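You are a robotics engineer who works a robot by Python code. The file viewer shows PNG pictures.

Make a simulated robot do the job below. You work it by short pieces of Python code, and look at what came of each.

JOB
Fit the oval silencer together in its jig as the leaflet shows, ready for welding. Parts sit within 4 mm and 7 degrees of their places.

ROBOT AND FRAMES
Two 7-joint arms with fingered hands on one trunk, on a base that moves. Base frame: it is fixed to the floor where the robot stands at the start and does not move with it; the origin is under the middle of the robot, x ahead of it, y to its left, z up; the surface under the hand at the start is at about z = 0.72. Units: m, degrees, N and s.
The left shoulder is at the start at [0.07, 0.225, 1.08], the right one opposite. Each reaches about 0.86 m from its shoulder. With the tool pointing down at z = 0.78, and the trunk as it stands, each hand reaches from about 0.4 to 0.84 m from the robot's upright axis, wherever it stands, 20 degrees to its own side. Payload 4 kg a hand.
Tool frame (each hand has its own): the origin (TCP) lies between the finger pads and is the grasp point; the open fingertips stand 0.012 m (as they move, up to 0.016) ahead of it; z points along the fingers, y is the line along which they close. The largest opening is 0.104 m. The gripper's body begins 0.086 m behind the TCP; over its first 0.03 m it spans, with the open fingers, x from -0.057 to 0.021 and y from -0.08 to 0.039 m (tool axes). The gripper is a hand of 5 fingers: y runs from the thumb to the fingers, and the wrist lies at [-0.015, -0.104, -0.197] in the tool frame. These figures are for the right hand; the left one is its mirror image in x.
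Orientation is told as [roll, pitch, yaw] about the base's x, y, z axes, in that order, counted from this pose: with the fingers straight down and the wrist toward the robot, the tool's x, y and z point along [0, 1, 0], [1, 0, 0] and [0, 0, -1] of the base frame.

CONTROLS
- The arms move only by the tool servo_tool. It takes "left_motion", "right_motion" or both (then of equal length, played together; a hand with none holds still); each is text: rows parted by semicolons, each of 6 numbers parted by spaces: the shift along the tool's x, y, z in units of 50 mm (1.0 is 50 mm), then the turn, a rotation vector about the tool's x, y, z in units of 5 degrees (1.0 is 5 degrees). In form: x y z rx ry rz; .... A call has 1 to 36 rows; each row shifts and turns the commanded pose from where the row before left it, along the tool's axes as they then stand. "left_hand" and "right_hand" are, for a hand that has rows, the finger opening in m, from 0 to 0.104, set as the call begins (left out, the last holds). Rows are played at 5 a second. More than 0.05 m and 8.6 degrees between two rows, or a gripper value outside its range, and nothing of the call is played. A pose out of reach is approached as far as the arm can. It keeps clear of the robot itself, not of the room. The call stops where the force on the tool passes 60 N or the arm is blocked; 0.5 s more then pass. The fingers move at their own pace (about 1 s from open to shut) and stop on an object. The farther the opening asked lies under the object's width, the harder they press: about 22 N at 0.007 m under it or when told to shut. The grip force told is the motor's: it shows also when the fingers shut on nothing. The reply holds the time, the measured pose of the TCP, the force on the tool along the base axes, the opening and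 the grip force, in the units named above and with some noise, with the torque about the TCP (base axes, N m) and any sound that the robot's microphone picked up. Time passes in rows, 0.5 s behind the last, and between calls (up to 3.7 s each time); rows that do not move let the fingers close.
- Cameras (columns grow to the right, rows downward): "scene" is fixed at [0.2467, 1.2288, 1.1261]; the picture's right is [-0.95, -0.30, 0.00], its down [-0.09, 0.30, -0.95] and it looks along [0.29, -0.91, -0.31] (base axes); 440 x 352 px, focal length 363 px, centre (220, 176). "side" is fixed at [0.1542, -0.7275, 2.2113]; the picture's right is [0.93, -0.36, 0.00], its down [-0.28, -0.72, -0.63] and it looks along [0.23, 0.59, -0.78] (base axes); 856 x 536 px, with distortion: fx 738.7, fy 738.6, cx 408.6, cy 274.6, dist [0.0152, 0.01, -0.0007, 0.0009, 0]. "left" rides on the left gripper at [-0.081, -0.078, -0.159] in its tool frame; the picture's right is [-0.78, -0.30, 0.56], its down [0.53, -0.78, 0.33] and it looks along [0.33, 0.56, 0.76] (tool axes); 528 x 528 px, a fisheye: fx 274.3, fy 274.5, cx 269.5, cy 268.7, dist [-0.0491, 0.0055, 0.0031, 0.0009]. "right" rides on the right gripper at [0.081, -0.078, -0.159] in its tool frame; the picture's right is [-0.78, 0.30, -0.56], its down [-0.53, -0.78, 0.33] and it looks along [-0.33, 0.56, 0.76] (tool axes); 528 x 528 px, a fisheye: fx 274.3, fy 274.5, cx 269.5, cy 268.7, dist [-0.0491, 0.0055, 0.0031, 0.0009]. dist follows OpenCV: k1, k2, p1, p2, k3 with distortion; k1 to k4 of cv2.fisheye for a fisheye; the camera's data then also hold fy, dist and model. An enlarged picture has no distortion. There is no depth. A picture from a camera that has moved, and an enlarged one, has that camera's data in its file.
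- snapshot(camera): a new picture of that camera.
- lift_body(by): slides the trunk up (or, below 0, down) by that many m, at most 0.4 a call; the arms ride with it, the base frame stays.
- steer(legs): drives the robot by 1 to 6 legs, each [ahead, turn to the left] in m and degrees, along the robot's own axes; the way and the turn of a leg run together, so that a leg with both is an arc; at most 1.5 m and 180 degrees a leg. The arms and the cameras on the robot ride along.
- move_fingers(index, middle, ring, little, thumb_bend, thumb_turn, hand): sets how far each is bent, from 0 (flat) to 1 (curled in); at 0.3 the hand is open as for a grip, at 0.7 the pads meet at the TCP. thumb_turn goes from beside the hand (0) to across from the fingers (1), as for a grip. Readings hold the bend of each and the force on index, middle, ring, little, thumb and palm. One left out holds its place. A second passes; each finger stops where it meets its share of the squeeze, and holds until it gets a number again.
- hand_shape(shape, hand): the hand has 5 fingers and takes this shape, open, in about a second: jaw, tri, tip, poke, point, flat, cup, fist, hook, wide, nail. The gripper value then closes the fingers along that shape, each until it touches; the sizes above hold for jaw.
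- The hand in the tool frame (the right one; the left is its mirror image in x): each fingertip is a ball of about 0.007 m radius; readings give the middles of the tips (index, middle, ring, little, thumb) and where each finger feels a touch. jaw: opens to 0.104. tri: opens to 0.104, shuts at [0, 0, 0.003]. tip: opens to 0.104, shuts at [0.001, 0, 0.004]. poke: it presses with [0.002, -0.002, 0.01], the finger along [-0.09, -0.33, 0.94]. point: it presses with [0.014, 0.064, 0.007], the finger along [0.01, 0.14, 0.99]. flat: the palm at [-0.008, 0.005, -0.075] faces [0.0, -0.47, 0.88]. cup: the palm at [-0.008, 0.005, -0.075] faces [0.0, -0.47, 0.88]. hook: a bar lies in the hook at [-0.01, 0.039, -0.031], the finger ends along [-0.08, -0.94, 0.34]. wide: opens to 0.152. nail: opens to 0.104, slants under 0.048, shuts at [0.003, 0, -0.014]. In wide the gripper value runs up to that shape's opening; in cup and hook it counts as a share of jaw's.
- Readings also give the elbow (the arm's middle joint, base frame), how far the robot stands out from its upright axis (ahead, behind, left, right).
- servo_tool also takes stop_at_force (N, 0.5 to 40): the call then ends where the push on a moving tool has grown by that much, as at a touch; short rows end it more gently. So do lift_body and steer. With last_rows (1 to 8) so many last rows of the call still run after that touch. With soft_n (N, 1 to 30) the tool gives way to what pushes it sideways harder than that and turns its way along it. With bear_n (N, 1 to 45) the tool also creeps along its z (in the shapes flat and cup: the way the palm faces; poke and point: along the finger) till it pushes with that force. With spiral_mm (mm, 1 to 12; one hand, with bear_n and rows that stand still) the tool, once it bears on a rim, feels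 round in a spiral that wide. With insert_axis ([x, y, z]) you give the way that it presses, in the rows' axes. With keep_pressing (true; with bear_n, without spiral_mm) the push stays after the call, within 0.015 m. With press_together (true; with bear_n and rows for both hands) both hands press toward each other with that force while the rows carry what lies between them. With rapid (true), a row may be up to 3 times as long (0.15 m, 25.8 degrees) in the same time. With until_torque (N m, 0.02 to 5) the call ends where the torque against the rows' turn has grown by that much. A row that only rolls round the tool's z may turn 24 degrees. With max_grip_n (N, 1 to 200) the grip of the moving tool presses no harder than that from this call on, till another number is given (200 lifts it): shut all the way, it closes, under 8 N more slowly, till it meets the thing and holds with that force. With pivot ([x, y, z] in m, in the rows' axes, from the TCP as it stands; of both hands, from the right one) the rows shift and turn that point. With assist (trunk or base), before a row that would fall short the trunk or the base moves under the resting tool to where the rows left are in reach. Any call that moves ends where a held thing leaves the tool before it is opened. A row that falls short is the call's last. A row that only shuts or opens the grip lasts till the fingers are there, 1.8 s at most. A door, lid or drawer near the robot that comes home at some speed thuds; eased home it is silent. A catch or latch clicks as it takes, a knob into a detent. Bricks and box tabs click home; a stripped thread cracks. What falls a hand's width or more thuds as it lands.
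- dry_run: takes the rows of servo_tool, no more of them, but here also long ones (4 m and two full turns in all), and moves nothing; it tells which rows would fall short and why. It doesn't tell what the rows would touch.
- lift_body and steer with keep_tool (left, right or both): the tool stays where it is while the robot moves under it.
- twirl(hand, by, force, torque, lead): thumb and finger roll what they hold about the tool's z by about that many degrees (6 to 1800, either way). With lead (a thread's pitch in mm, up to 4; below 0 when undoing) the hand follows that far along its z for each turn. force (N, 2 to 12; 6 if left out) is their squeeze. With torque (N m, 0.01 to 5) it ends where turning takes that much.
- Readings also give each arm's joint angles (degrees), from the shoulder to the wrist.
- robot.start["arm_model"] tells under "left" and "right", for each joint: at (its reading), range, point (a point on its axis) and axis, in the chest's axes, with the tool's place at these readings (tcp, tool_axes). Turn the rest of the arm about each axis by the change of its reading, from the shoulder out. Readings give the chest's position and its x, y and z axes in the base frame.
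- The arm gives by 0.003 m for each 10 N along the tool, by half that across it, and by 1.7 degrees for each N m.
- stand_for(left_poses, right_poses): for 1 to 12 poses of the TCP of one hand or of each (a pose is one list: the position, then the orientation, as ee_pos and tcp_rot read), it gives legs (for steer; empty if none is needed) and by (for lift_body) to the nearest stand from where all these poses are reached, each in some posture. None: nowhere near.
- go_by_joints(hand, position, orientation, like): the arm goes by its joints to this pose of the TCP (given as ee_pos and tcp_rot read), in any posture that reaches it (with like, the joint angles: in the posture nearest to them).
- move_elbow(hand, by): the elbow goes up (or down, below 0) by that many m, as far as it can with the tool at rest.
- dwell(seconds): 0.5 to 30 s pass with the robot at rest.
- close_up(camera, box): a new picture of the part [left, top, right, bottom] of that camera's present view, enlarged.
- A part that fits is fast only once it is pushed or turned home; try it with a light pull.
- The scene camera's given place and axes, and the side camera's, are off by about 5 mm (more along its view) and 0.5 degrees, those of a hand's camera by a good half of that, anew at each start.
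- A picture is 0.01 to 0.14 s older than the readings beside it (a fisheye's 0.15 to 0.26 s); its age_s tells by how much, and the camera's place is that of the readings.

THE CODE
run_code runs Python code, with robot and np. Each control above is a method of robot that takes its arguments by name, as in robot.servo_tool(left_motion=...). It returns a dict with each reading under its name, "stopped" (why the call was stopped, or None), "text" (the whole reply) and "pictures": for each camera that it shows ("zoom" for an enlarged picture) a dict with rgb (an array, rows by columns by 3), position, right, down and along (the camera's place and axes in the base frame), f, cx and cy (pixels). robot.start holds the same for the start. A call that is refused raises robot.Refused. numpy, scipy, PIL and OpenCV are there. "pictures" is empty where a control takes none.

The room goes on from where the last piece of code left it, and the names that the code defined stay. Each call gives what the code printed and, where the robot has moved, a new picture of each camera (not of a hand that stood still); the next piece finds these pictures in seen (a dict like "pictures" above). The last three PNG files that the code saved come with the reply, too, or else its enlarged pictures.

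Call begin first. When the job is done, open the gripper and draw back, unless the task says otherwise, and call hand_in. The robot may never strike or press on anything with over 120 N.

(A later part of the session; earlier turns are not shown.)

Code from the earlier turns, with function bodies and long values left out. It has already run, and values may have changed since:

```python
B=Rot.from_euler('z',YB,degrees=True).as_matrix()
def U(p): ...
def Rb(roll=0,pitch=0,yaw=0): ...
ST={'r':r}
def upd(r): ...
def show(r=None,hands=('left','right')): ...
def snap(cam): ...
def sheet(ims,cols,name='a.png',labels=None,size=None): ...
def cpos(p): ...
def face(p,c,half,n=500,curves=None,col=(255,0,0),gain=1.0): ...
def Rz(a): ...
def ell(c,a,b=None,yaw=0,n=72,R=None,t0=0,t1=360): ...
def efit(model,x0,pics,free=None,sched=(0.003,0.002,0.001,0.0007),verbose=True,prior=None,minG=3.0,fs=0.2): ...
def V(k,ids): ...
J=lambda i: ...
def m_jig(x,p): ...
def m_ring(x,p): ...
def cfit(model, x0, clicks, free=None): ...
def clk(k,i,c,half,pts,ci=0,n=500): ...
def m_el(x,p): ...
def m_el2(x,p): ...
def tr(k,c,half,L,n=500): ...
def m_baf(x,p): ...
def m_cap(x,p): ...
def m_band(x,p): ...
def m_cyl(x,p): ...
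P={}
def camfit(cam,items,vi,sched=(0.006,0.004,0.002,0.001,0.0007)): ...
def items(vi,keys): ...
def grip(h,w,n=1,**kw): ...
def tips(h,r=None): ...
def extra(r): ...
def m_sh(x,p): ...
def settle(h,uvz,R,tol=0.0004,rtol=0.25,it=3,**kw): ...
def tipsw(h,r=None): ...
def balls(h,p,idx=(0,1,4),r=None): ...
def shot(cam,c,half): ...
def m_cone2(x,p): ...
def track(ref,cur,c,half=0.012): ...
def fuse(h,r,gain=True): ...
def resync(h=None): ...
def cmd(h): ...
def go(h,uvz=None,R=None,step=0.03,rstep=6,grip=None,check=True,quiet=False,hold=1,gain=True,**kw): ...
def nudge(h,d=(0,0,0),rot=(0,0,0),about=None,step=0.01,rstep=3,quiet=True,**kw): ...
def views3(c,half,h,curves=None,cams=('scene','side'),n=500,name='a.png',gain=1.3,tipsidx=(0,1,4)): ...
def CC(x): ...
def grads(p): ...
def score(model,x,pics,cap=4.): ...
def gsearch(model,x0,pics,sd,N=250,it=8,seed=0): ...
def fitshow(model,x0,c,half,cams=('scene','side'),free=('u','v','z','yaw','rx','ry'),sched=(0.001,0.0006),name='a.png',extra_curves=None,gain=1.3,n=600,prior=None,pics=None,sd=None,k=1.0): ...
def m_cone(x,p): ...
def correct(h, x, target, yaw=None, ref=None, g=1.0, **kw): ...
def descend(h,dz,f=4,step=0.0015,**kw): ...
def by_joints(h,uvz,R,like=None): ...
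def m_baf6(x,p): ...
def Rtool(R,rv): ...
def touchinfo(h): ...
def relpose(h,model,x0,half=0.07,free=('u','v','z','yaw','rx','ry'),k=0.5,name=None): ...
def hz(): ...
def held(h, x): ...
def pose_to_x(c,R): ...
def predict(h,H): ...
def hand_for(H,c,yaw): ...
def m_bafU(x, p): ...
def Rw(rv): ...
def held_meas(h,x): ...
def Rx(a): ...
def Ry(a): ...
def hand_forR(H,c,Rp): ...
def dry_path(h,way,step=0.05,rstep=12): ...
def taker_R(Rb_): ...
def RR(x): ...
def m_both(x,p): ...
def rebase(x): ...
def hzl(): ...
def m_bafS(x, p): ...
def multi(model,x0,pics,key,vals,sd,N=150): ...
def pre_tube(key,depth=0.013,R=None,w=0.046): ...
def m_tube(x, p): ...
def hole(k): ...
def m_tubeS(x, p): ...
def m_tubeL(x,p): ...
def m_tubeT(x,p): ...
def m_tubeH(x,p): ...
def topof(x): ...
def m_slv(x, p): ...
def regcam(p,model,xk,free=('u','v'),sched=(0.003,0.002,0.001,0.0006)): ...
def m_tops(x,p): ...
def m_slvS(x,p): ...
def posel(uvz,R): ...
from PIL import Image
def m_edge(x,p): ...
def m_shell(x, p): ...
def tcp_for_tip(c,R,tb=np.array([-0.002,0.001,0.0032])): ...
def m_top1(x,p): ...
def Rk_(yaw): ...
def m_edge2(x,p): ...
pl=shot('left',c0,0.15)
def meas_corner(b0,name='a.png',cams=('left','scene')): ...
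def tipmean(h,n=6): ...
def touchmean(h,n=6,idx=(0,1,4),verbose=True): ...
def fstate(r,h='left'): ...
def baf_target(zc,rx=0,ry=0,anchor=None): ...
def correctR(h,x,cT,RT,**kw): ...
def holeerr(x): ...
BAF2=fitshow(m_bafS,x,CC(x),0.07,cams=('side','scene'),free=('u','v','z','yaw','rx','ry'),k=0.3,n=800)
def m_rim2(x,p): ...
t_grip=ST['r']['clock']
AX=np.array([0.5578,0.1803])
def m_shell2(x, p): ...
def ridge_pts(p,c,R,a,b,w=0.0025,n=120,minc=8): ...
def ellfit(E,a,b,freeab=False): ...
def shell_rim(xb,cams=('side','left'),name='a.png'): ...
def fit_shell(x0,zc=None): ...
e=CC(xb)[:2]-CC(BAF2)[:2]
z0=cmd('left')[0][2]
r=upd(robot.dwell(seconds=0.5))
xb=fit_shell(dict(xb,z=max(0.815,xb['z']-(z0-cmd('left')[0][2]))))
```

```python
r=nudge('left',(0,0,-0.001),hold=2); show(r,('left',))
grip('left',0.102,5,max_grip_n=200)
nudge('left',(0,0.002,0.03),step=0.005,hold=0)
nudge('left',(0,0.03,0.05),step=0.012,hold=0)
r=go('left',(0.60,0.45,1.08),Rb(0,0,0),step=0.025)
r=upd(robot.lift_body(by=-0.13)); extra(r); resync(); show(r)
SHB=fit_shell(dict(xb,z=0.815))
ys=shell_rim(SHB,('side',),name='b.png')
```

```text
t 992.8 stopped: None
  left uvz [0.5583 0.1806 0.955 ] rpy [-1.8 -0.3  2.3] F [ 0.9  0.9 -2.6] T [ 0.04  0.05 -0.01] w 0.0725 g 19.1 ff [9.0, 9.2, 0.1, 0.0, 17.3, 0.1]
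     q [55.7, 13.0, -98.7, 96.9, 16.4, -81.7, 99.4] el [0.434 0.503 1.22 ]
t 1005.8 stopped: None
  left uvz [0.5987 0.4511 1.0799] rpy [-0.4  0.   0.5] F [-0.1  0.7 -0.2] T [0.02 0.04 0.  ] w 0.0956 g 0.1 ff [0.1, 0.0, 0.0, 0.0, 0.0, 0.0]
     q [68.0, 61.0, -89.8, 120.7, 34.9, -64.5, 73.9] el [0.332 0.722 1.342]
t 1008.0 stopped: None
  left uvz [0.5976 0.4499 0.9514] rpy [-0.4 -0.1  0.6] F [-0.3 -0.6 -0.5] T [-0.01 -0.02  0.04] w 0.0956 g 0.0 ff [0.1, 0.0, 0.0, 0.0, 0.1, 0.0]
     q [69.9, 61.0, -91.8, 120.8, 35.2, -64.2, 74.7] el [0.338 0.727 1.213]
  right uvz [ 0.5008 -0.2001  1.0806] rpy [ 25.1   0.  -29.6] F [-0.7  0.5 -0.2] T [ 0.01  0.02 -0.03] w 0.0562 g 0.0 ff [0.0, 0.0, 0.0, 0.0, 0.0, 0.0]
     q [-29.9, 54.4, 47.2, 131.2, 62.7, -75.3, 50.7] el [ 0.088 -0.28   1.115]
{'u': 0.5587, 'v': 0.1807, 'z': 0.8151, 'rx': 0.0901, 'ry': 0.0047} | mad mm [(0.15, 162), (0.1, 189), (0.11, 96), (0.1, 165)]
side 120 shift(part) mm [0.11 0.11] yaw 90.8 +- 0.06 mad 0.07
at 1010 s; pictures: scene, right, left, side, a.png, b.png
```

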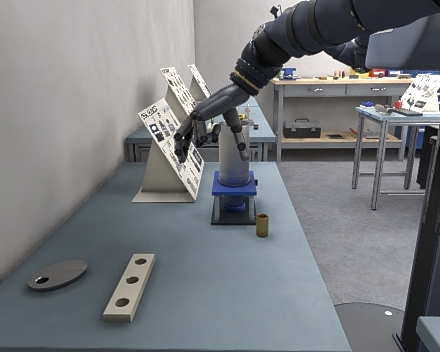

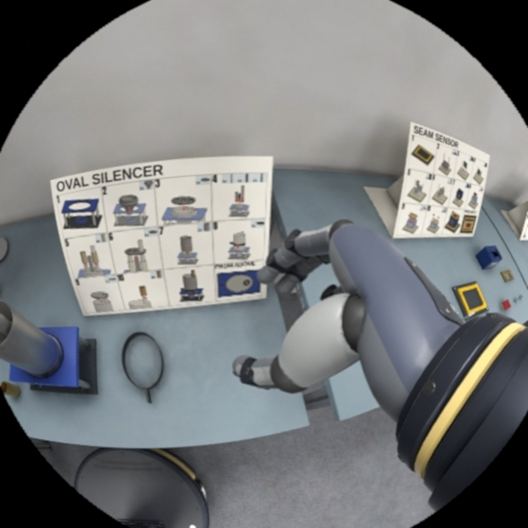

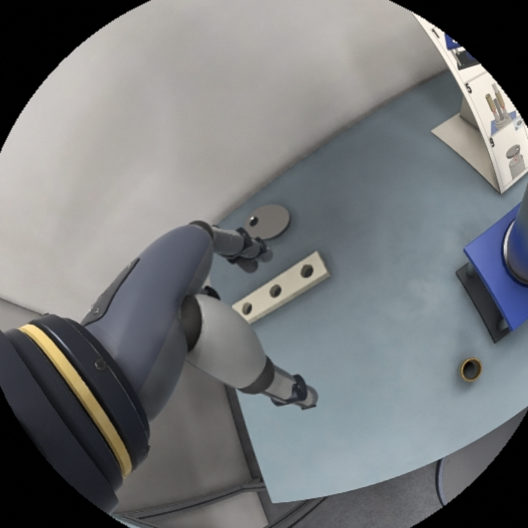

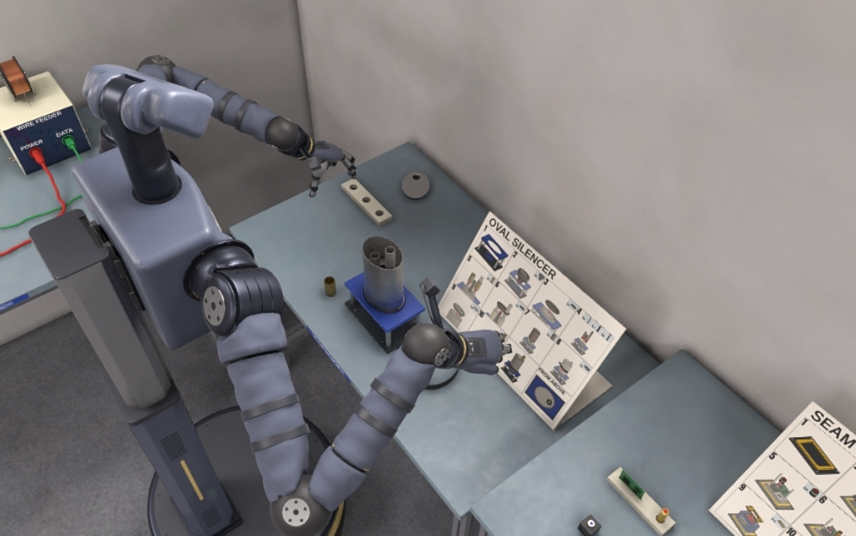

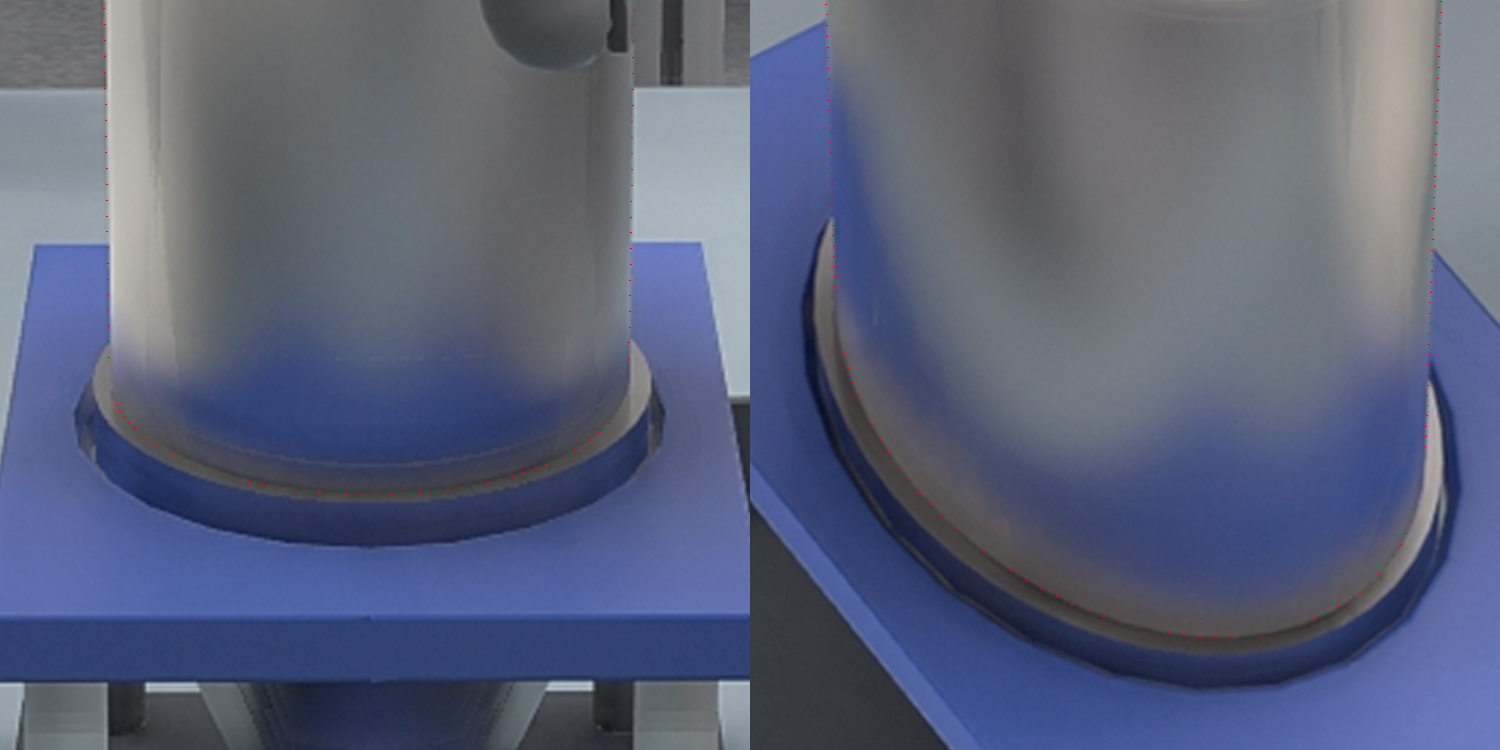

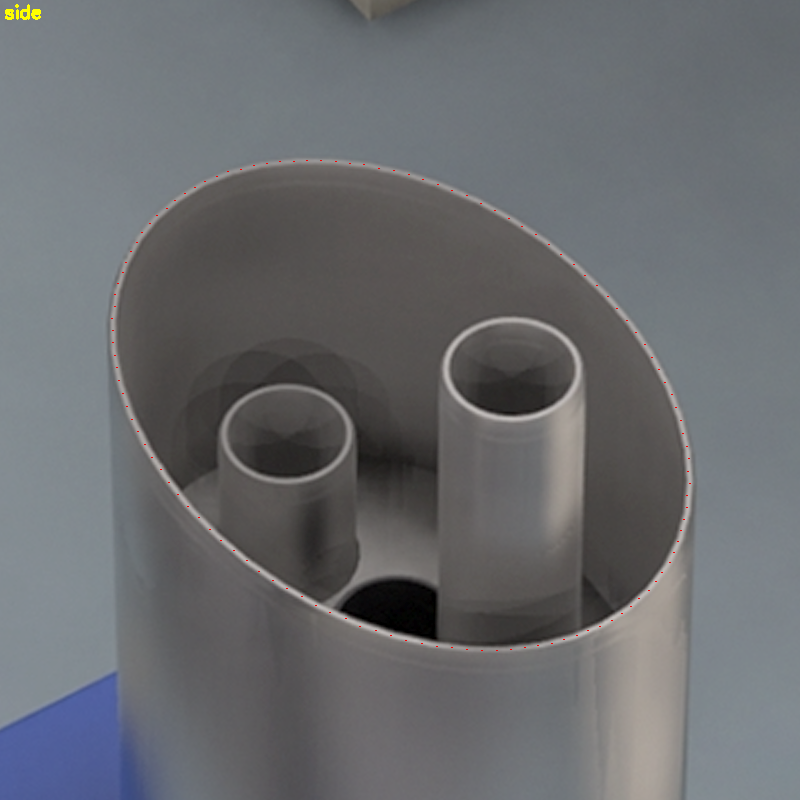

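```python
ims=[]
for c in [(0.745,-0.25,0.845),(0.70,-0.25,0.77),(0.70,-0.15,0.77),(0.70,0.06,0.77)]:
    p=shot('right',c,0.06); ims.append(face(p,c,0.055,500))
sheet(ims,4,'a.png')
bd=P['band']
pics=[shot(c_,CC(bd)+[-0.012,0,-0.009],0.085) for c_ in('side','right')]
bd=fitshow(m_band,bd,CC(bd)+[-0.012,0,-0.009],0.08,pics=pics,free=('u','v','z','yaw','a','b','t','w'),sd=dict(u=0.002,v=0.002,yaw=3),n=800,name='b.png')
```

```text
{'u': 0.5697, 'v': -0.0208, 'z': 0.734, 'yaw': -175.7437, 'a': 0.0592, 'b': 0.043, 't': 0.0015, 'w': 0.002} | mad mm [(0.26, 37), (0.1, 139)]
at 1013 s; pictures: a.png, b.png
```

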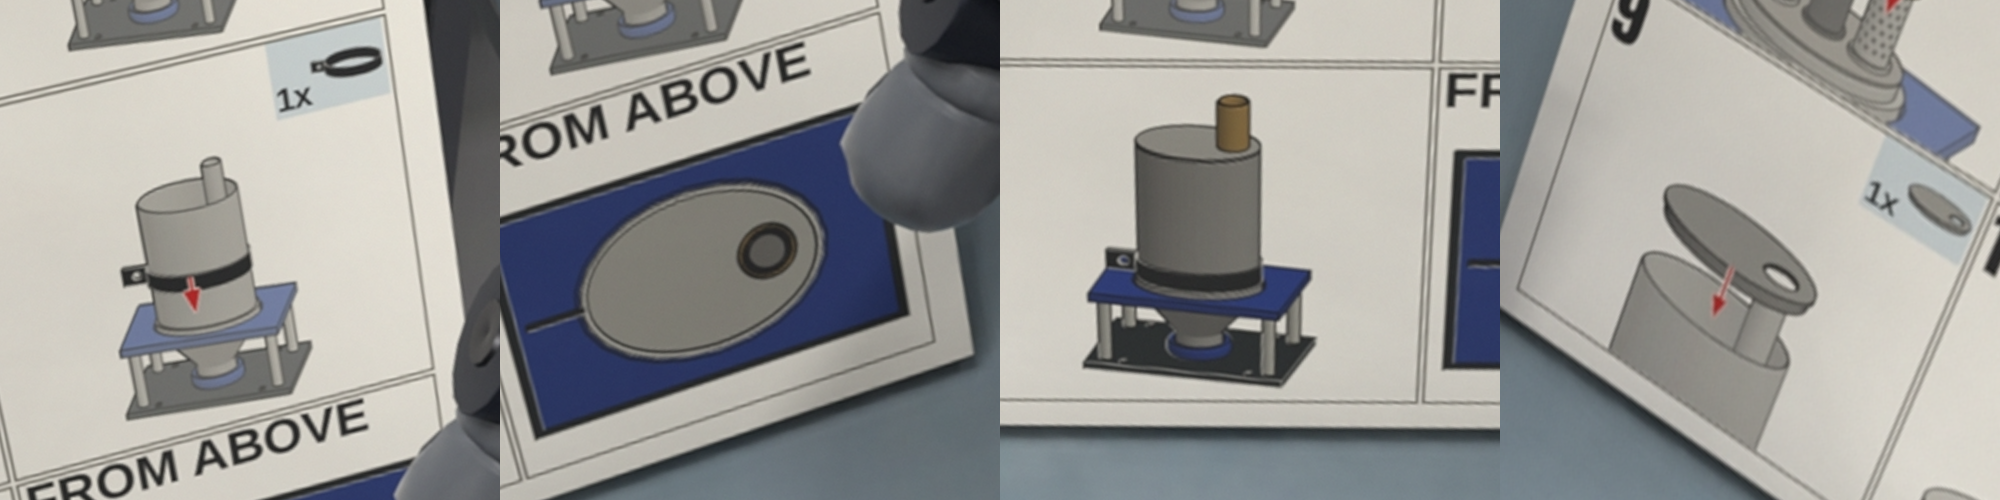

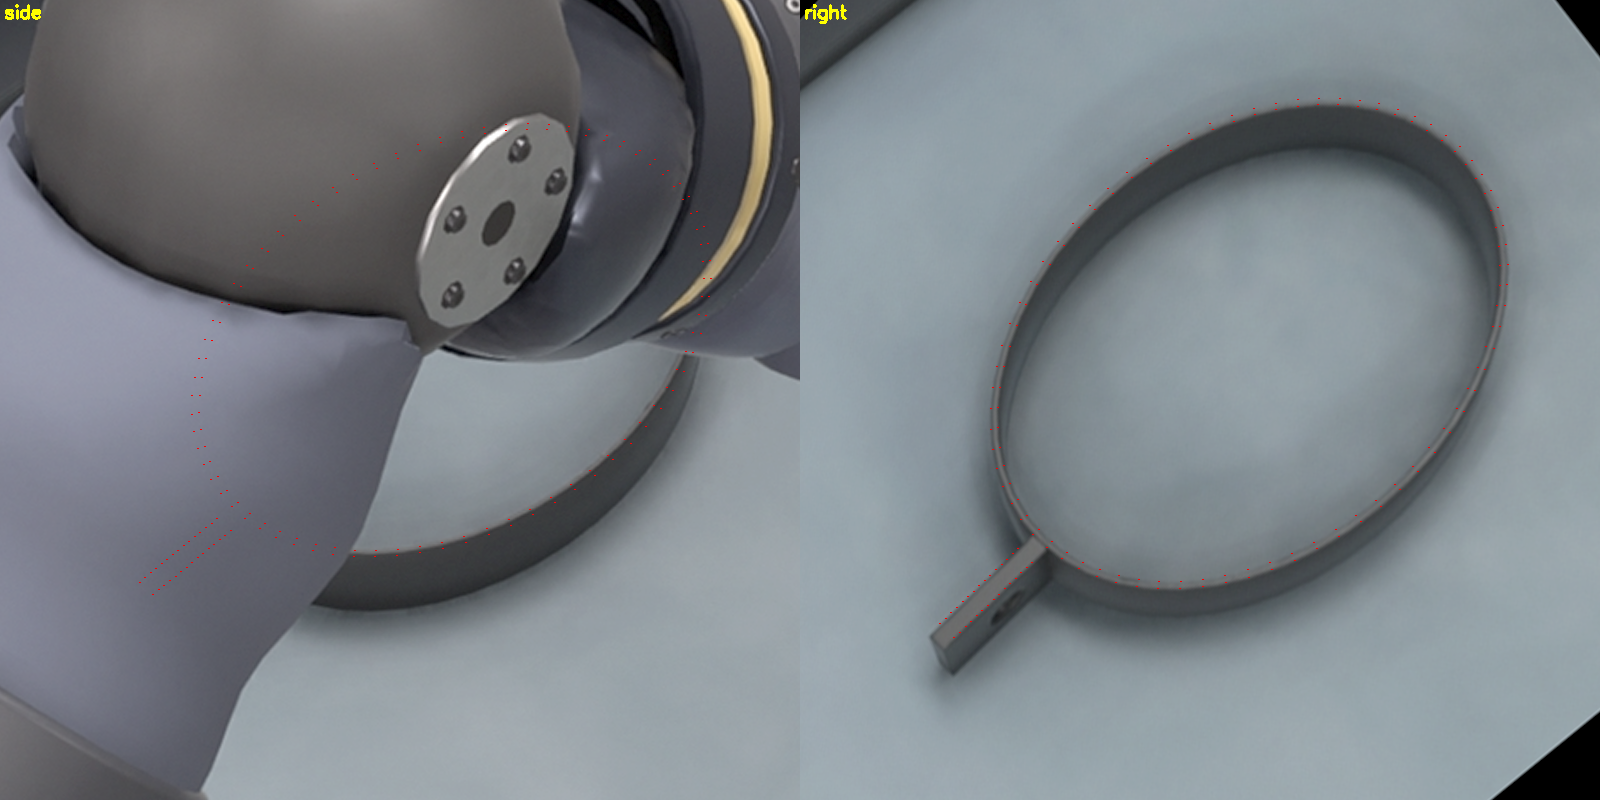

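```python
SHB=dict(SHB,u=0.5586,v=0.1808,yaw=90.7)
Rpk=Rb(0,0,94)
way=[((0.55,-0.10,0.98),Rb(0,0,30)),((0.566,-0.022,0.86),Rpk),((0.566,-0.022,0.733),Rpk),((0.566,-0.022,0.86),Rpk),((0.55,-0.03,1.03),Rb(0,0,30)),((0.5586,0.185,1.03),Rb(0,0,0)),((0.5586,0.185,0.958),Rb(0,0,0))]
print(dry_path('right',way))
RL=Rtool(Rb(0,0,0),[0,-60,0]); print((B.T@RL)[:,2])
print(dry_path('left',[((0.5586,0.33,1.0),RL),((0.5586,0.255,0.955),RL),((0.5586,0.255,0.824),RL)]))
r=go('right',*way[0],step=0.02,rstep=5)
r=upd(robot.hand_shape(shape='jaw',hand='right')); grip('right',0.104,3,max_grip_n=200)
r=go('right',(0.566,-0.022,0.82),Rpk,step=0.02,rstep=5)
def m_band2(x,p):  # origin: centre of the top rim; x axis toward the tab
    c=CC(x);R=RR(x);ax=R[:,2]; d=(cpos(p)-c)@R; a=x['a'];b=a-0.016;t=x['t'];hh=x['h']
    q=np.array([d[0]/a,d[1]/b]); nq=np.linalg.norm(q); th=np.degrees(np.arctan2(q[1],q[0])); dl=np.degrees(np.arccos(min(1,1/nq)))
    out=[ell(c,a-0.0002,b-0.0002,R=R,n=40,t0=th+dl+5,t1=th+355-dl),ell(c-hh*ax,a-0.0002,b-0.0002,R=R,n=40,t0=th-dl+5,t1=th+dl-5)]
    if x.get('inner',1) and d[2]>0.3*np.hypot(d[0],d[1]):
        out+=[ell(c,a-t+0.0002,b-t+0.0002,R=R,n=36,t0=th-65,t1=th+65),ell(c-hh*ax,a-t+0.0002,b-t+0.0002,R=R,n=36,t0=th+120,t1=th+240)]
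    s=np.sign(d[1]); w=x['w']; e=a+x['lt']
    if abs(d[1])>0.01:
        out+=[np.linspace(c+R@[a+0.004,-s*w,0],c+R@[e-0.001,-s*w,0],14),np.linspace(c+R@[a+0.004,s*w,-hh],c+R@[e-0.001,s*w,-hh],14)]
    return out
pics=[shot(c_,CC(bd)+[-0.012,0,-0.009],0.085) for c_ in('side','right')]
bd2=fitshow(m_band2,dict(u=0.568,v=-0.022,z=0.737,yaw=-176.5,a=0.059,t=0.002,h=0.018,w=0.002,lt=0.028,rx=0,ry=0),CC(bd)+[-0.012,0,-0.009],0.08,pics=pics,free=('u','v','yaw','a','t','h'),sd=dict(u=0.002,v=0.002,yaw=2),n=800)
```

```text
(31, 'every row is in reach')
[ 0.    -0.866 -0.5  ]
(10, 'every row is in reach')
t 1018.3 stopped: None
  right uvz [ 0.5503 -0.0993  0.9788] rpy [ 0.2  0.  30. ] F [-0.6  0.5 -0.3] T [-0.03 -0.   -0.02] w 0.0562 g 0.1 ff [0.0, 0.0, 0.1, 0.0, 0.0, 0.0]
     q [5.6, 71.7, -14.1, 119.8, 68.5, -55.2, 3.0] el [ 0.196 -0.315  1.17 ]
t 1023.2 stopped: None
  right uvz [ 0.5649 -0.0222  0.8183] rpy [ 0.1  0.1 93.9] F [ 0.6 -0.6 -0.4] T [0.01 0.01 0.03] w 0.0981 g 0.0 ff [0.0, 0.1, 0.1, 0.0, 0.1, 0.0]
     q [27.2, 42.8, -38.1, 82.1, 86.1, -75.1, -80.0] el [ 0.294 -0.222  1.062]
{'u': 0.5655, 'v': -0.0243, 'yaw': -176.189, 'a': 0.0589, 't': 0.001, 'h': 0.0221} | mad mm [(0.37, 23), (0.07, 170)]
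at 1023 s; pictures: scene, right, side, a.png
```

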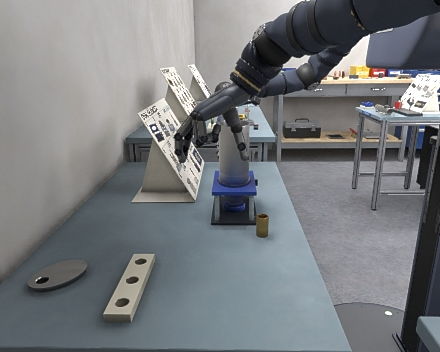

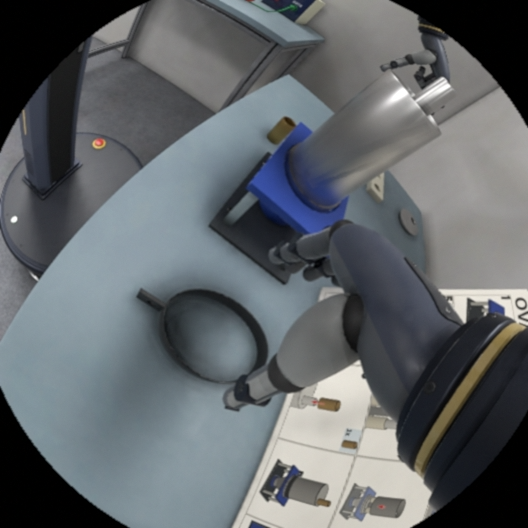

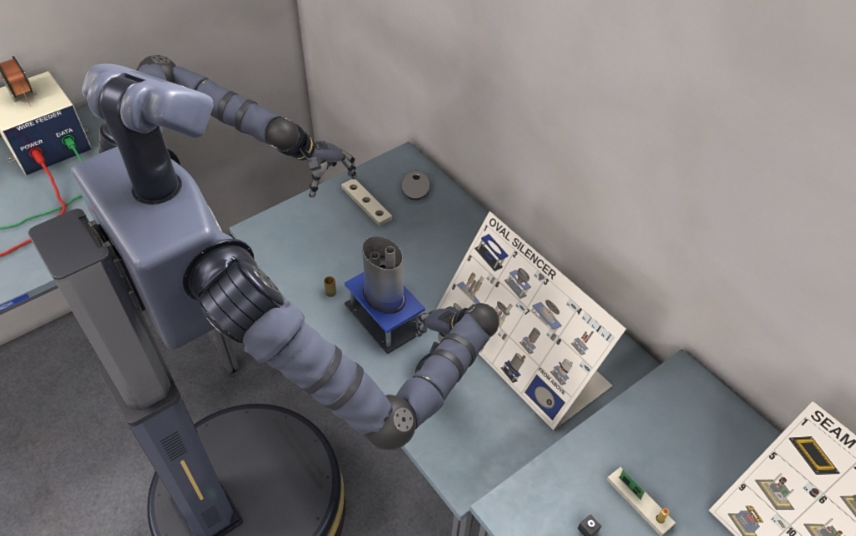

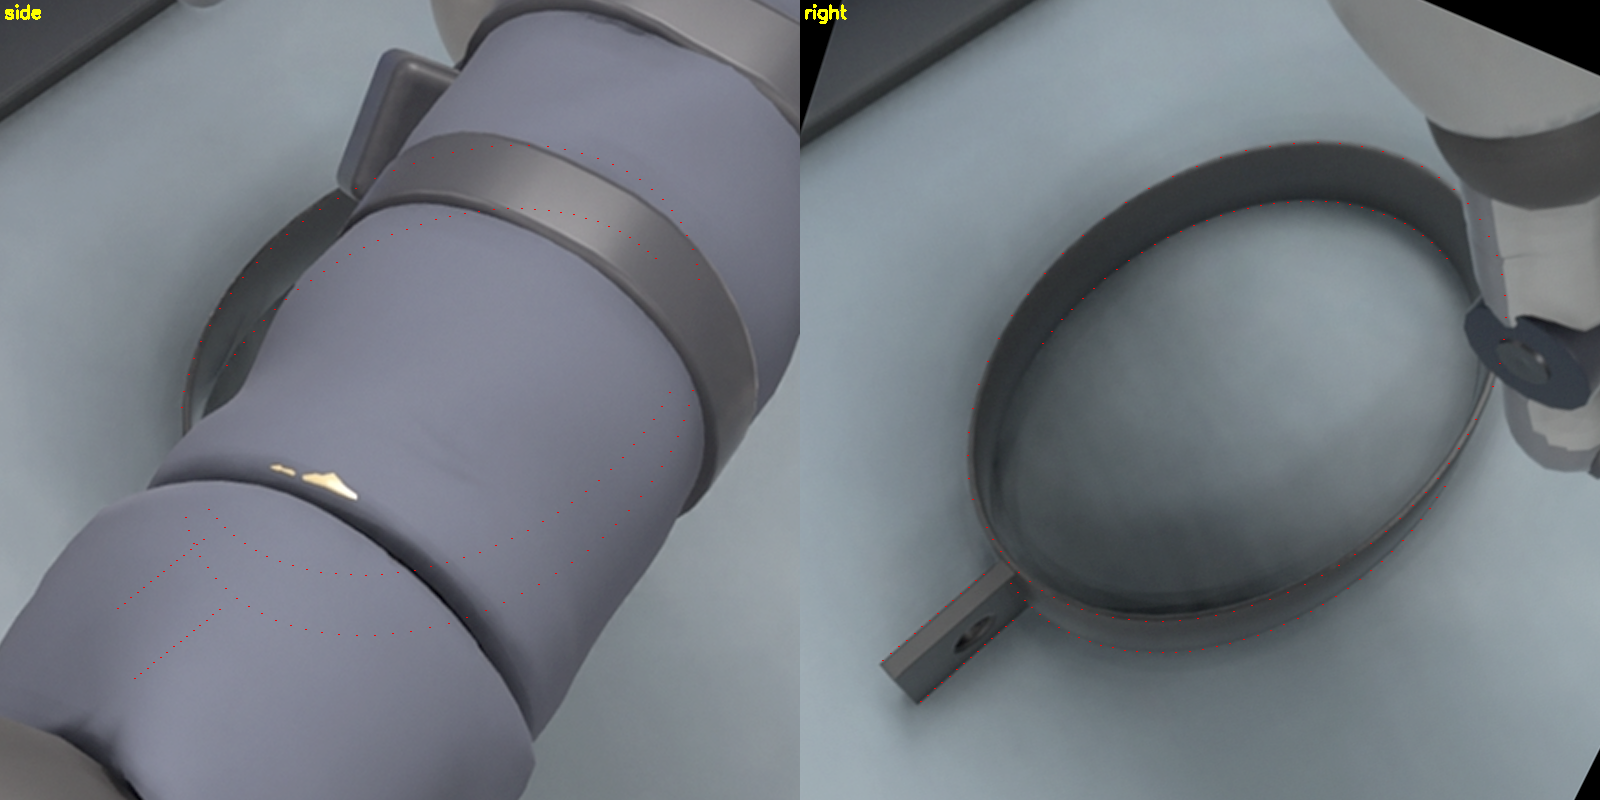

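```python
import inspect
ps=[snap(c) for c in ('scene','side','right')]
Image.fromarray(ps[0]['rgb']).resize((880,704)).save('a.png'); Image.fromarray(ps[1]['rgb']).save('b.png'); Image.fromarray(ps[2]['rgb']).save('c.png')
```

```text
at 1025 s; pictures: a.png, b.png, c.png
```

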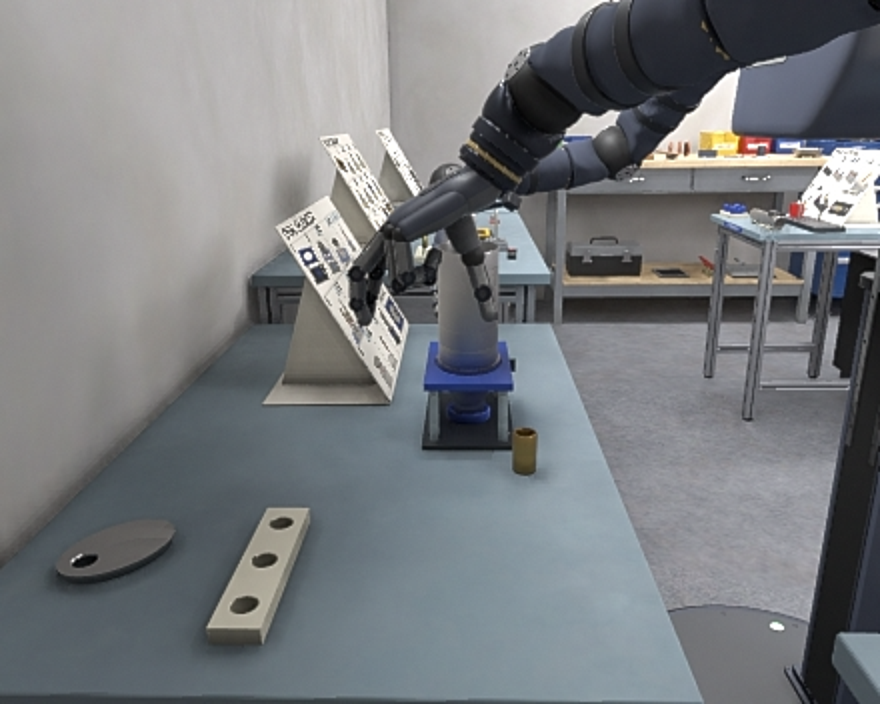

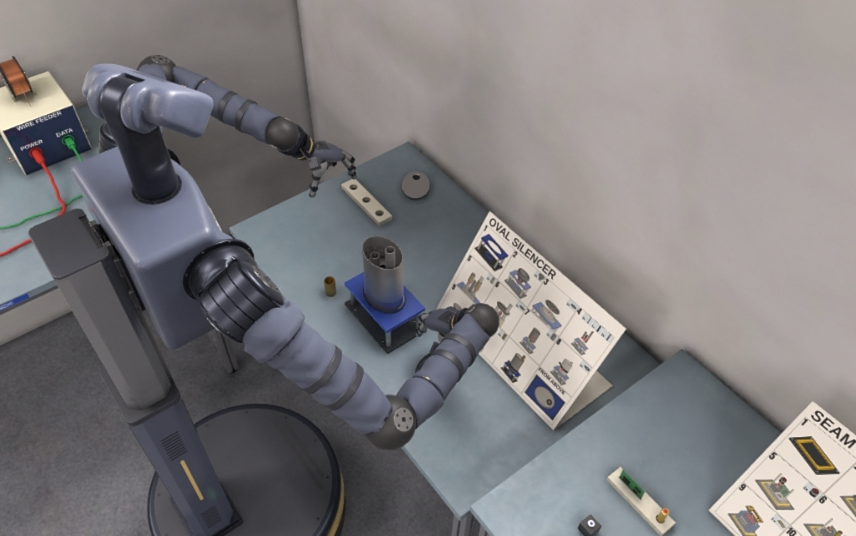

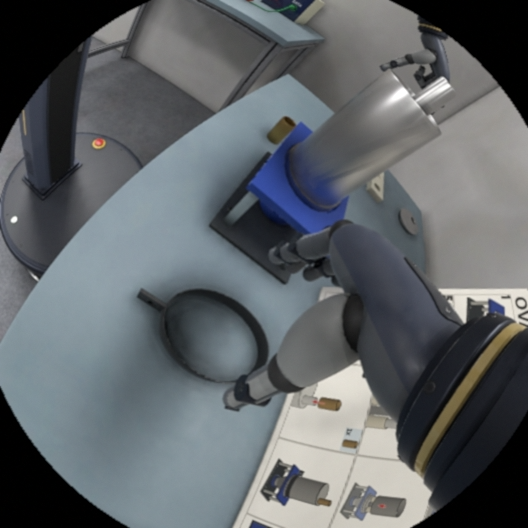

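```python
def m_band3(x,p):
    return m_band2(dict(x,z=0.719+x['h']),p)
c=np.array([0.562,-0.023,0.73])
pr=shot('right',c,0.09)
x=dict(bd2,h=0.018,t=0.0015)
x=gsearch(m_band3,x,[pr],{'u':0.002,'v':0.002,'yaw':1.5,'h':0.002})
x=efit(m_band3,x,[pr],free=['u','v','yaw','h','t','a'],sched=(0.001,0.0007))
bd3=x
Image.fromarray(face(pr,c,0.085,800,m_band3(x,pr),gain=1.6)).save('a.png')
pl=shot('side',(0.74,-0.15,0.84),0.17)
Image.fromarray(pl['rgb']).save('b.png')
```

```text
Traceback (most recent call last):
  File "code180", line 7, in <module>
    x=efit(m_band3,x,[pr],free=['u','v','yaw','h','t','a'],sched=(0.001,0.0007))
  File "code22", line 66, in efit
    so=least_squares(res,[x[k] for k in free],loss='cauchy',f_scale=max(fs,s*1000/5),x_scale='jac'); x.update(zip(free,so.x))
  File "code22", line 61, in res
    for C,(e,nn,ok,mpp) in zip(model(y,p),Ep): o.append((((pj(p,C)-e)*nn).sum(1)*mpp*1000)[ok])
                                                           ~~~~~~~^~
ValueError: operands could not be broadcast together with shapes (14,2) (36,2)
at 1027 s; pictures: 2078_zoom.png
```

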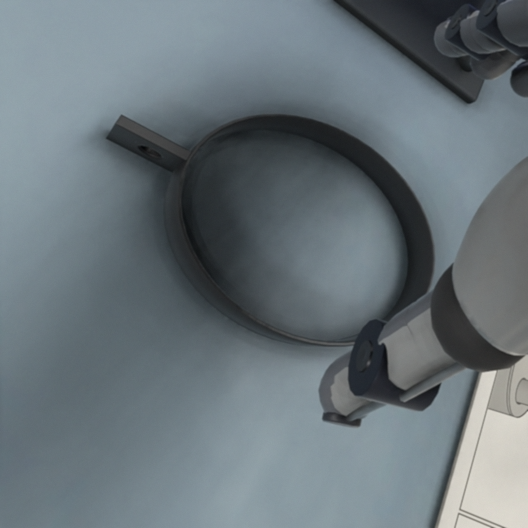

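```python
x=dict(bd2,h=0.018,t=0.0015,a=0.0588)
x=gsearch(m_band3,x,[pr],{'u':0.002,'v':0.002,'yaw':1.5,'h':0.002})
print(x)
try:
    x=efit(m_band3,x,[pr],free=['u','v','yaw','h','a'],sched=(0.001,0.0007),minG=1.5,prior={'h':(0.018,0.003),'a':(0.0588,0.001),'yaw':(-176,3)})
except Exception as e: print(e)
bd3=x
Image.fromarray(face(pr,c,0.085,800,m_band3(x,pr),gain=1.8)).save('a.png')
pl=shot('side',(0.74,-0.15,0.84),0.17)
Image.fromarray(pl['rgb']).save('b.png')
```

```text
{'u': np.float64(0.5653207030579357), 'v': np.float64(-0.024894167592754944), 'z': 0.737, 'yaw': np.float64(-176.1485112551982), 'a': 0.0588, 't': 0.0015, 'h': np.float64(0.02031618315286199), 'w': 0.002, 'lt': 0.028, 'rx': 0, 'ry': 0}
{'u': 0.565, 'v': -0.025, 'yaw': -176.035, 'h': 0.0207, 'a': 0.0585} | mad mm [(0.11, 176)]
at 1029 s; pictures: a.png, b.png
```

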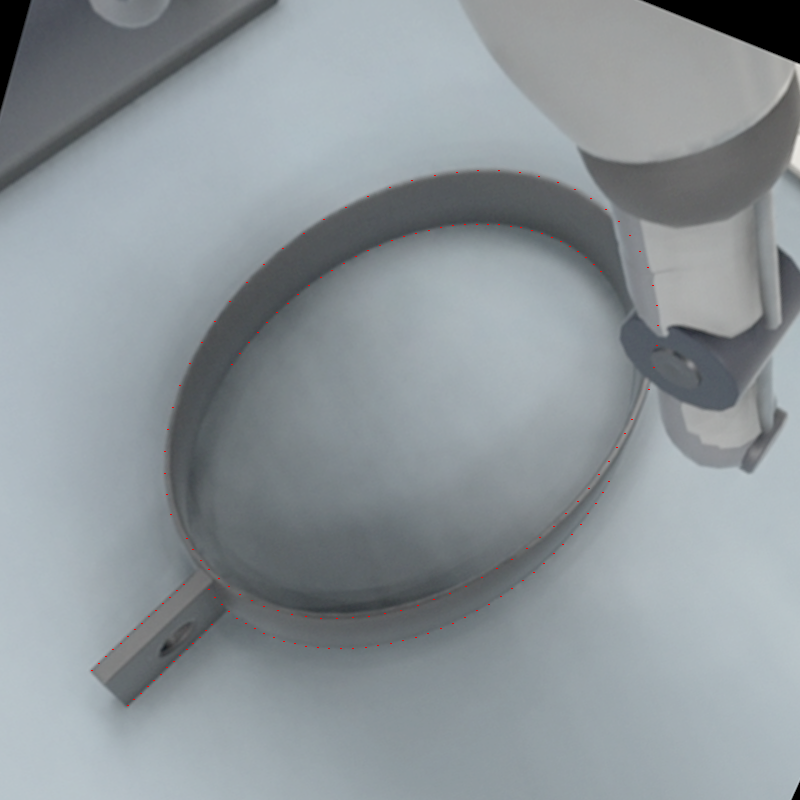

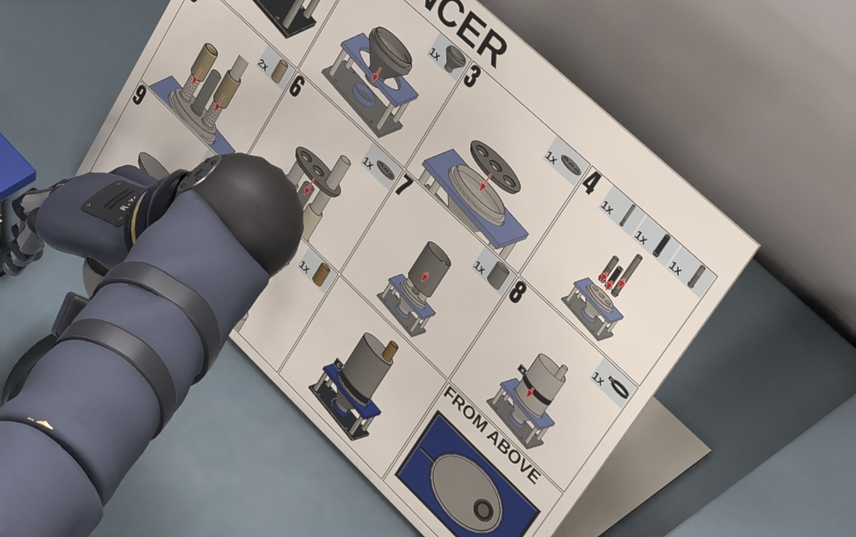

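```python
h='right'
upd(robot.dwell(seconds=0.5)); show()
cB=np.array([0.5653,-0.0238,0.729])
tgt=cB+Rz(-176)@np.array([0.004,0,0])
r=go(h,(tgt[0],tgt[1],0.765),Rb(0,0,94),step=0.015)
r=go(h,(tgt[0],tgt[1],0.745),Rb(0,0,94),step=0.004,stop_at_force=4)
print(tipsw(h)); print(tips(h))
pr=shot('right',cB,0.09)
x=gsearch(m_band3,bd3,[pr],{'u':0.002,'v':0.002,'yaw':1.5})
x=efit(m_band3,x,[pr],free=['u','v','yaw','h'],sched=(0.001,0.0007),minG=1.5,prior={'h':(0.020,0.002),'yaw':(-176,3)})
Image.fromarray(face(pr,cB,0.085,800,m_band3(x,pr)+balls(h,pr,(0,1,2,3,4)),gain=1.8)).save('a.png')
```

```text
t 1031.9 stopped: None
  left uvz [0.5989 0.4506 0.9503] rpy [-0.5 -0.1  0.5] F [-0.2  0.  -0.3] T [-0.05  0.01  0.02] w 0.0956 g 0.1 ff [0.1, 0.1, 0.0, 0.1, 0.0, 0.0]
     q [69.7, 60.9, -91.9, 120.7, 34.9, -64.1, 74.8] el [0.336 0.724 1.215]
  right uvz [ 0.5648 -0.0223  0.8183] rpy [-0.1  0.2 93.8] F [-0.1  0.1 -0.2] T [ 0.02  0.01 -0.01] w 0.0981 g 0.1 ff [0.0, 0.0, 0.0, 0.0, 0.0, 0.0]
     q [27.1, 42.9, -38.1, 82.1, 86.1, -75.1, -79.9] el [ 0.294 -0.222  1.062]
t 1033.3 stopped: None
  right uvz [ 0.5615 -0.0244  0.7647] rpy [-0.1  0.2 93.8] F [-0.4 -0.3 -0.2] T [ 0.01 -0.   -0.04] w 0.0981 g 0.1 ff [0.0, 0.1, 0.0, 0.0, 0.0, 0.0]
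     q [25.4, 39.0, -39.1, 73.5, 84.9, -71.6, -87.2] el [ 0.293 -0.202  1.045]
t 1034.6 stopped: None
  right uvz [ 0.5621 -0.0244  0.7444] rpy [-0.1  0.2 93.8] F [-0.7  0.4  0. ] T [-0.01 -0.03  0.  ] w 0.0981 g 0.1 ff [0.0, 0.0, 0.0, 0.0, 0.1, 0.0]
     q [25.2, 37.2, -39.4, 69.6, 84.6, -70.5, -90.1] el [ 0.298 -0.194  1.04 ]
[[ 0.5525  0.0326  0.7414]
 [ 0.5696  0.0357  0.7399]
 [ 0.585   0.0365  0.7439]
 [ 0.6011  0.0349  0.7625]
 [ 0.5658 -0.0844  0.7435]]
[[ 0.0058  0.0575  0.0028]
 [-0.0114  0.0595  0.0043]
 [-0.0269  0.0593  0.0003]
 [-0.0429  0.0565 -0.0182]
 [ 0.0003 -0.0601  0.0011]]
{'u': 0.5661, 'v': -0.0254, 'yaw': -176.0508, 'h': 0.0214} | mad mm [(0.16, 130)]
at 1035 s; pictures: scene, right, side, a.png
```

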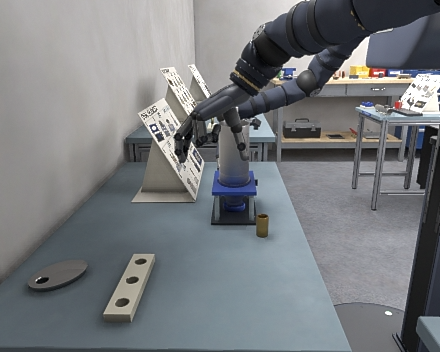

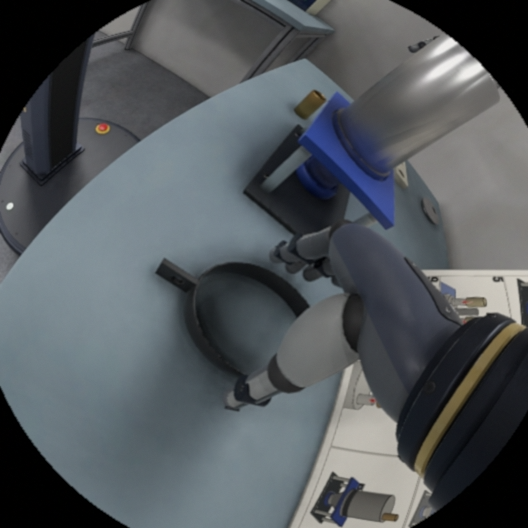

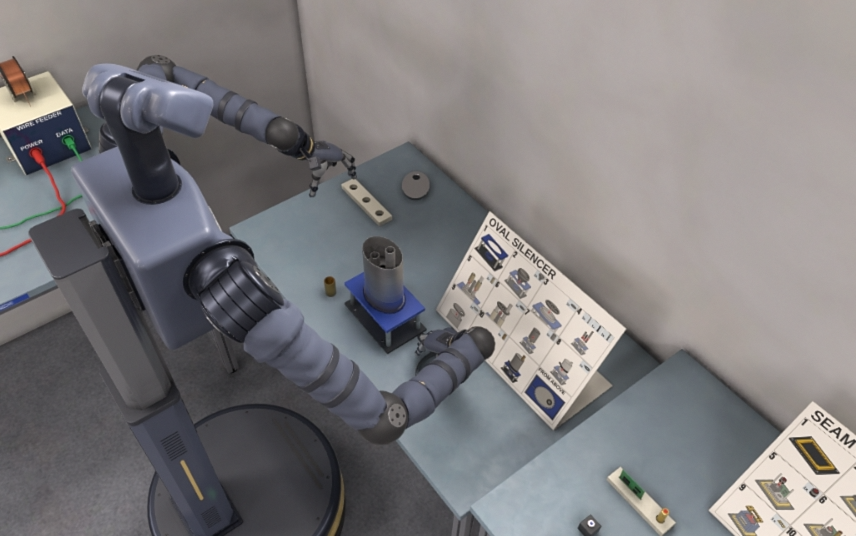

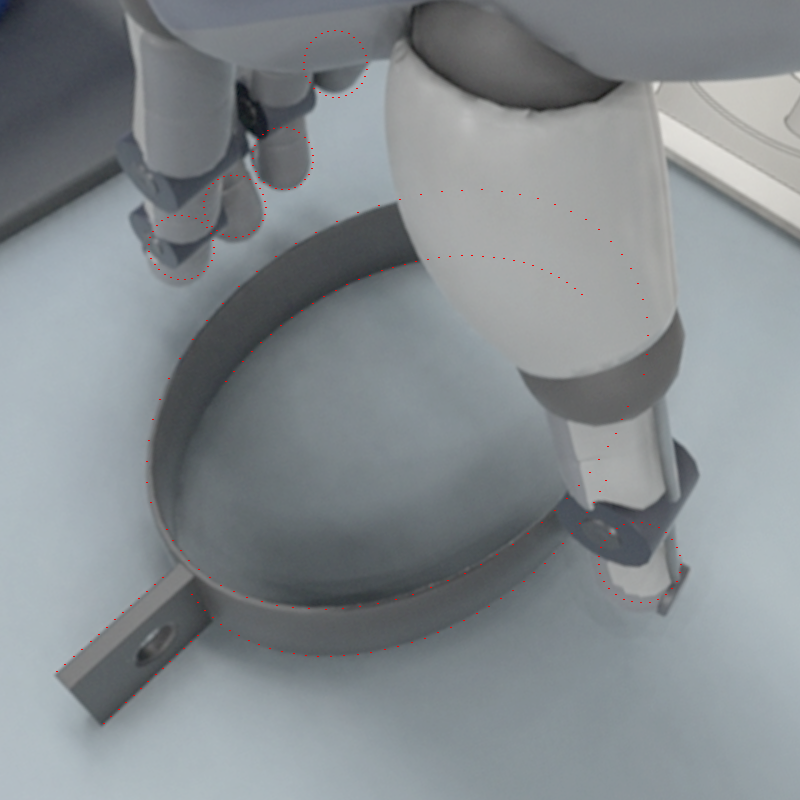

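```python
r=go(h,(0.5617,-0.0247,0.7335),Rb(0,0,94),step=0.002,stop_at_force=3)
r=grip(h,0.094,n=3,max_grip_n=2); show(r,(h,)); touchinfo(h)
r=grip(h,0.082,n=5,max_grip_n=2); show(r,(h,)); touchinfo(h)
print(tips(h)*1000)
```

```text
t 1038.4 stopped: None
  right uvz [ 0.5612 -0.0254  0.733 ] rpy [ 0.1  0.2 94.3] F [-1.5  0.7  0.4] T [-0.    0.03 -0.05] w 0.0981 g 0.1 ff [0.0, 0.1, 0.0, 0.0, 0.1, 0.0]
     q [25.4, 36.0, -39.7, 66.8, 84.6, -70.2, -92.5] el [ 0.295 -0.188  1.036]
t 1039.4 stopped: None
  right uvz [ 0.561  -0.0257  0.733 ] rpy [ 0.1  0.2 94.3] F [-0.1 -0.   0.1] T [0.01 0.02 0.01] w 0.0971 g 2.3 ff [0.0, 0.0, 0.1, 0.0, 0.3, 0.0]
     q [25.4, 36.1, -39.7, 66.8, 84.6, -70.2, -92.5] el [ 0.295 -0.188  1.036]
     idx c [ 5.5 54.2  3.7] touch-c None F 0.0
     mid c [-11.   58.3   4.8] touch-c None F 0.0
     thb c [ -0.1 -50.8   3.9] touch-c None F 0.3
t 1043.4 stopped: None
  right uvz [ 0.5611 -0.0255  0.7327] rpy [ 0.1  0.1 94.3] F [ 0.1 -0.3 -0.1] T [-0.01 -0.02  0.07] w 0.0806 g 0.8 ff [0.6, 0.1, 0.6, 0.0, 1.2, 0.0]
     q [25.4, 36.0, -39.7, 66.8, 84.6, -70.1, -92.5] el [ 0.295 -0.188  1.036]
     idx c [ 6.  48.9  4.2] touch-c [ 0.2 -5.7 -0.8] F 0.6
     mid c [-11.1  51.4   3.6] touch-c None F 0.1
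     ring c [-26.7  47.5   0. ] touch-c [ 0.7 -6.7  0. ] F 0.6
     thb c [  0.1 -47.    3.2] touch-c [-0.2  7.3 -0.2] F 1.2
[[  6.   48.9   4.2]
 [-11.1  51.4   3.6]
 [-26.7  47.5   0. ]
 [-42.4  45.8 -13.4]
 [  0.1 -47.    3.2]]
at 1043 s; pictures: scene, right, side
```

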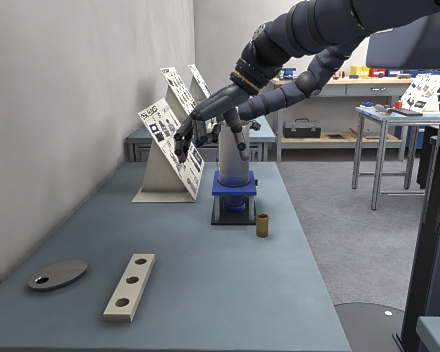

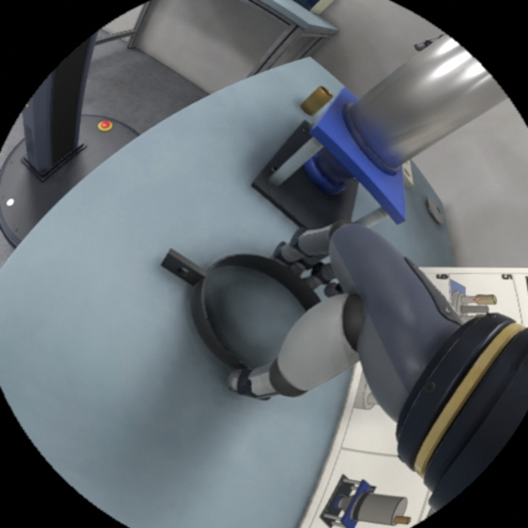

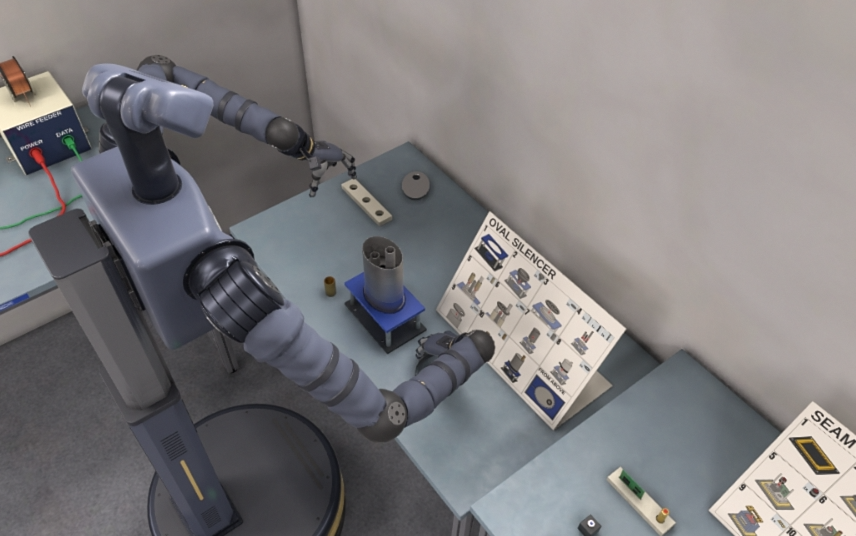

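```python
r=grip(h,0.070,n=5,max_grip_n=8); show(r,(h,)); touchinfo(h)
print(tips(h)*1000)
touchmean(h,3)
pr=shot('right',cB,0.09)
x=fitshow(m_band3,dict(bd3),cB,0.085,pics=[pr],free=('u','v','yaw'),sched=(0.001,0.0007),n=800,gain=1.8,extra_curves=lambda p:balls(h,p,(0,1,2,3,4)))
bd4=x
```

```text
t 1046.8 stopped: None
  right uvz [ 0.5612 -0.0256  0.7328] rpy [ 0.1  0.2 94.3] F [-0.1  0.   0.2] T [-0.01  0.01 -0.01] w 0.08 g 8.0 ff [4.1, 1.5, 1.9, 0.0, 7.5, 0.1]
     q [25.4, 36.0, -39.7, 66.8, 84.6, -70.2, -92.5] el [ 0.298 -0.188  1.036]
     idx c [ 6.  48.9  4.2] touch-c [-0.5 -4.6 -3. ] F 4.1
     mid c [-10.7  50.2   4. ] touch-c [ 0.7 -6.4  0.2] F 1.5
     ring c [-28.1  46.9  -0.3] touch-c [ 3.  -6.5  0.1] F 1.9
     thb c [  0.7 -46.2   2.8] touch-c [-0.6  6.1  0.8] F 7.5
[[  6.   48.9   4.2]
 [-10.7  50.2   4. ]
 [-28.1  46.9  -0.3]
 [-42.4  45.8 -13.4]
 [  0.7 -46.2   2.8]]
   finger 0 tip [ 6.  48.9  4.2] touch [ 5.9 44.3  0.9] n 3 F 4.1
   finger 1 tip [-10.7  50.2   4. ] touch [-9.6 44.2  4.1] n 3 F 1.5
   finger 2 tip [-28.1  46.9  -0.3] touch [-25.6  41.1   0.2] n 3 F 1.7
   finger 4 tip [  0.7 -46.2   2.8] touch [  0.2 -39.8   2.8] n 3 F 7.2
   tcp [ 0.5611 -0.0254  0.733 ]
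{'u': 0.5656, 'v': -0.0239, 'yaw': -175.9476} | mad mm [(0.12, 124)]
at 1048 s; pictures: scene, side, a.png
```

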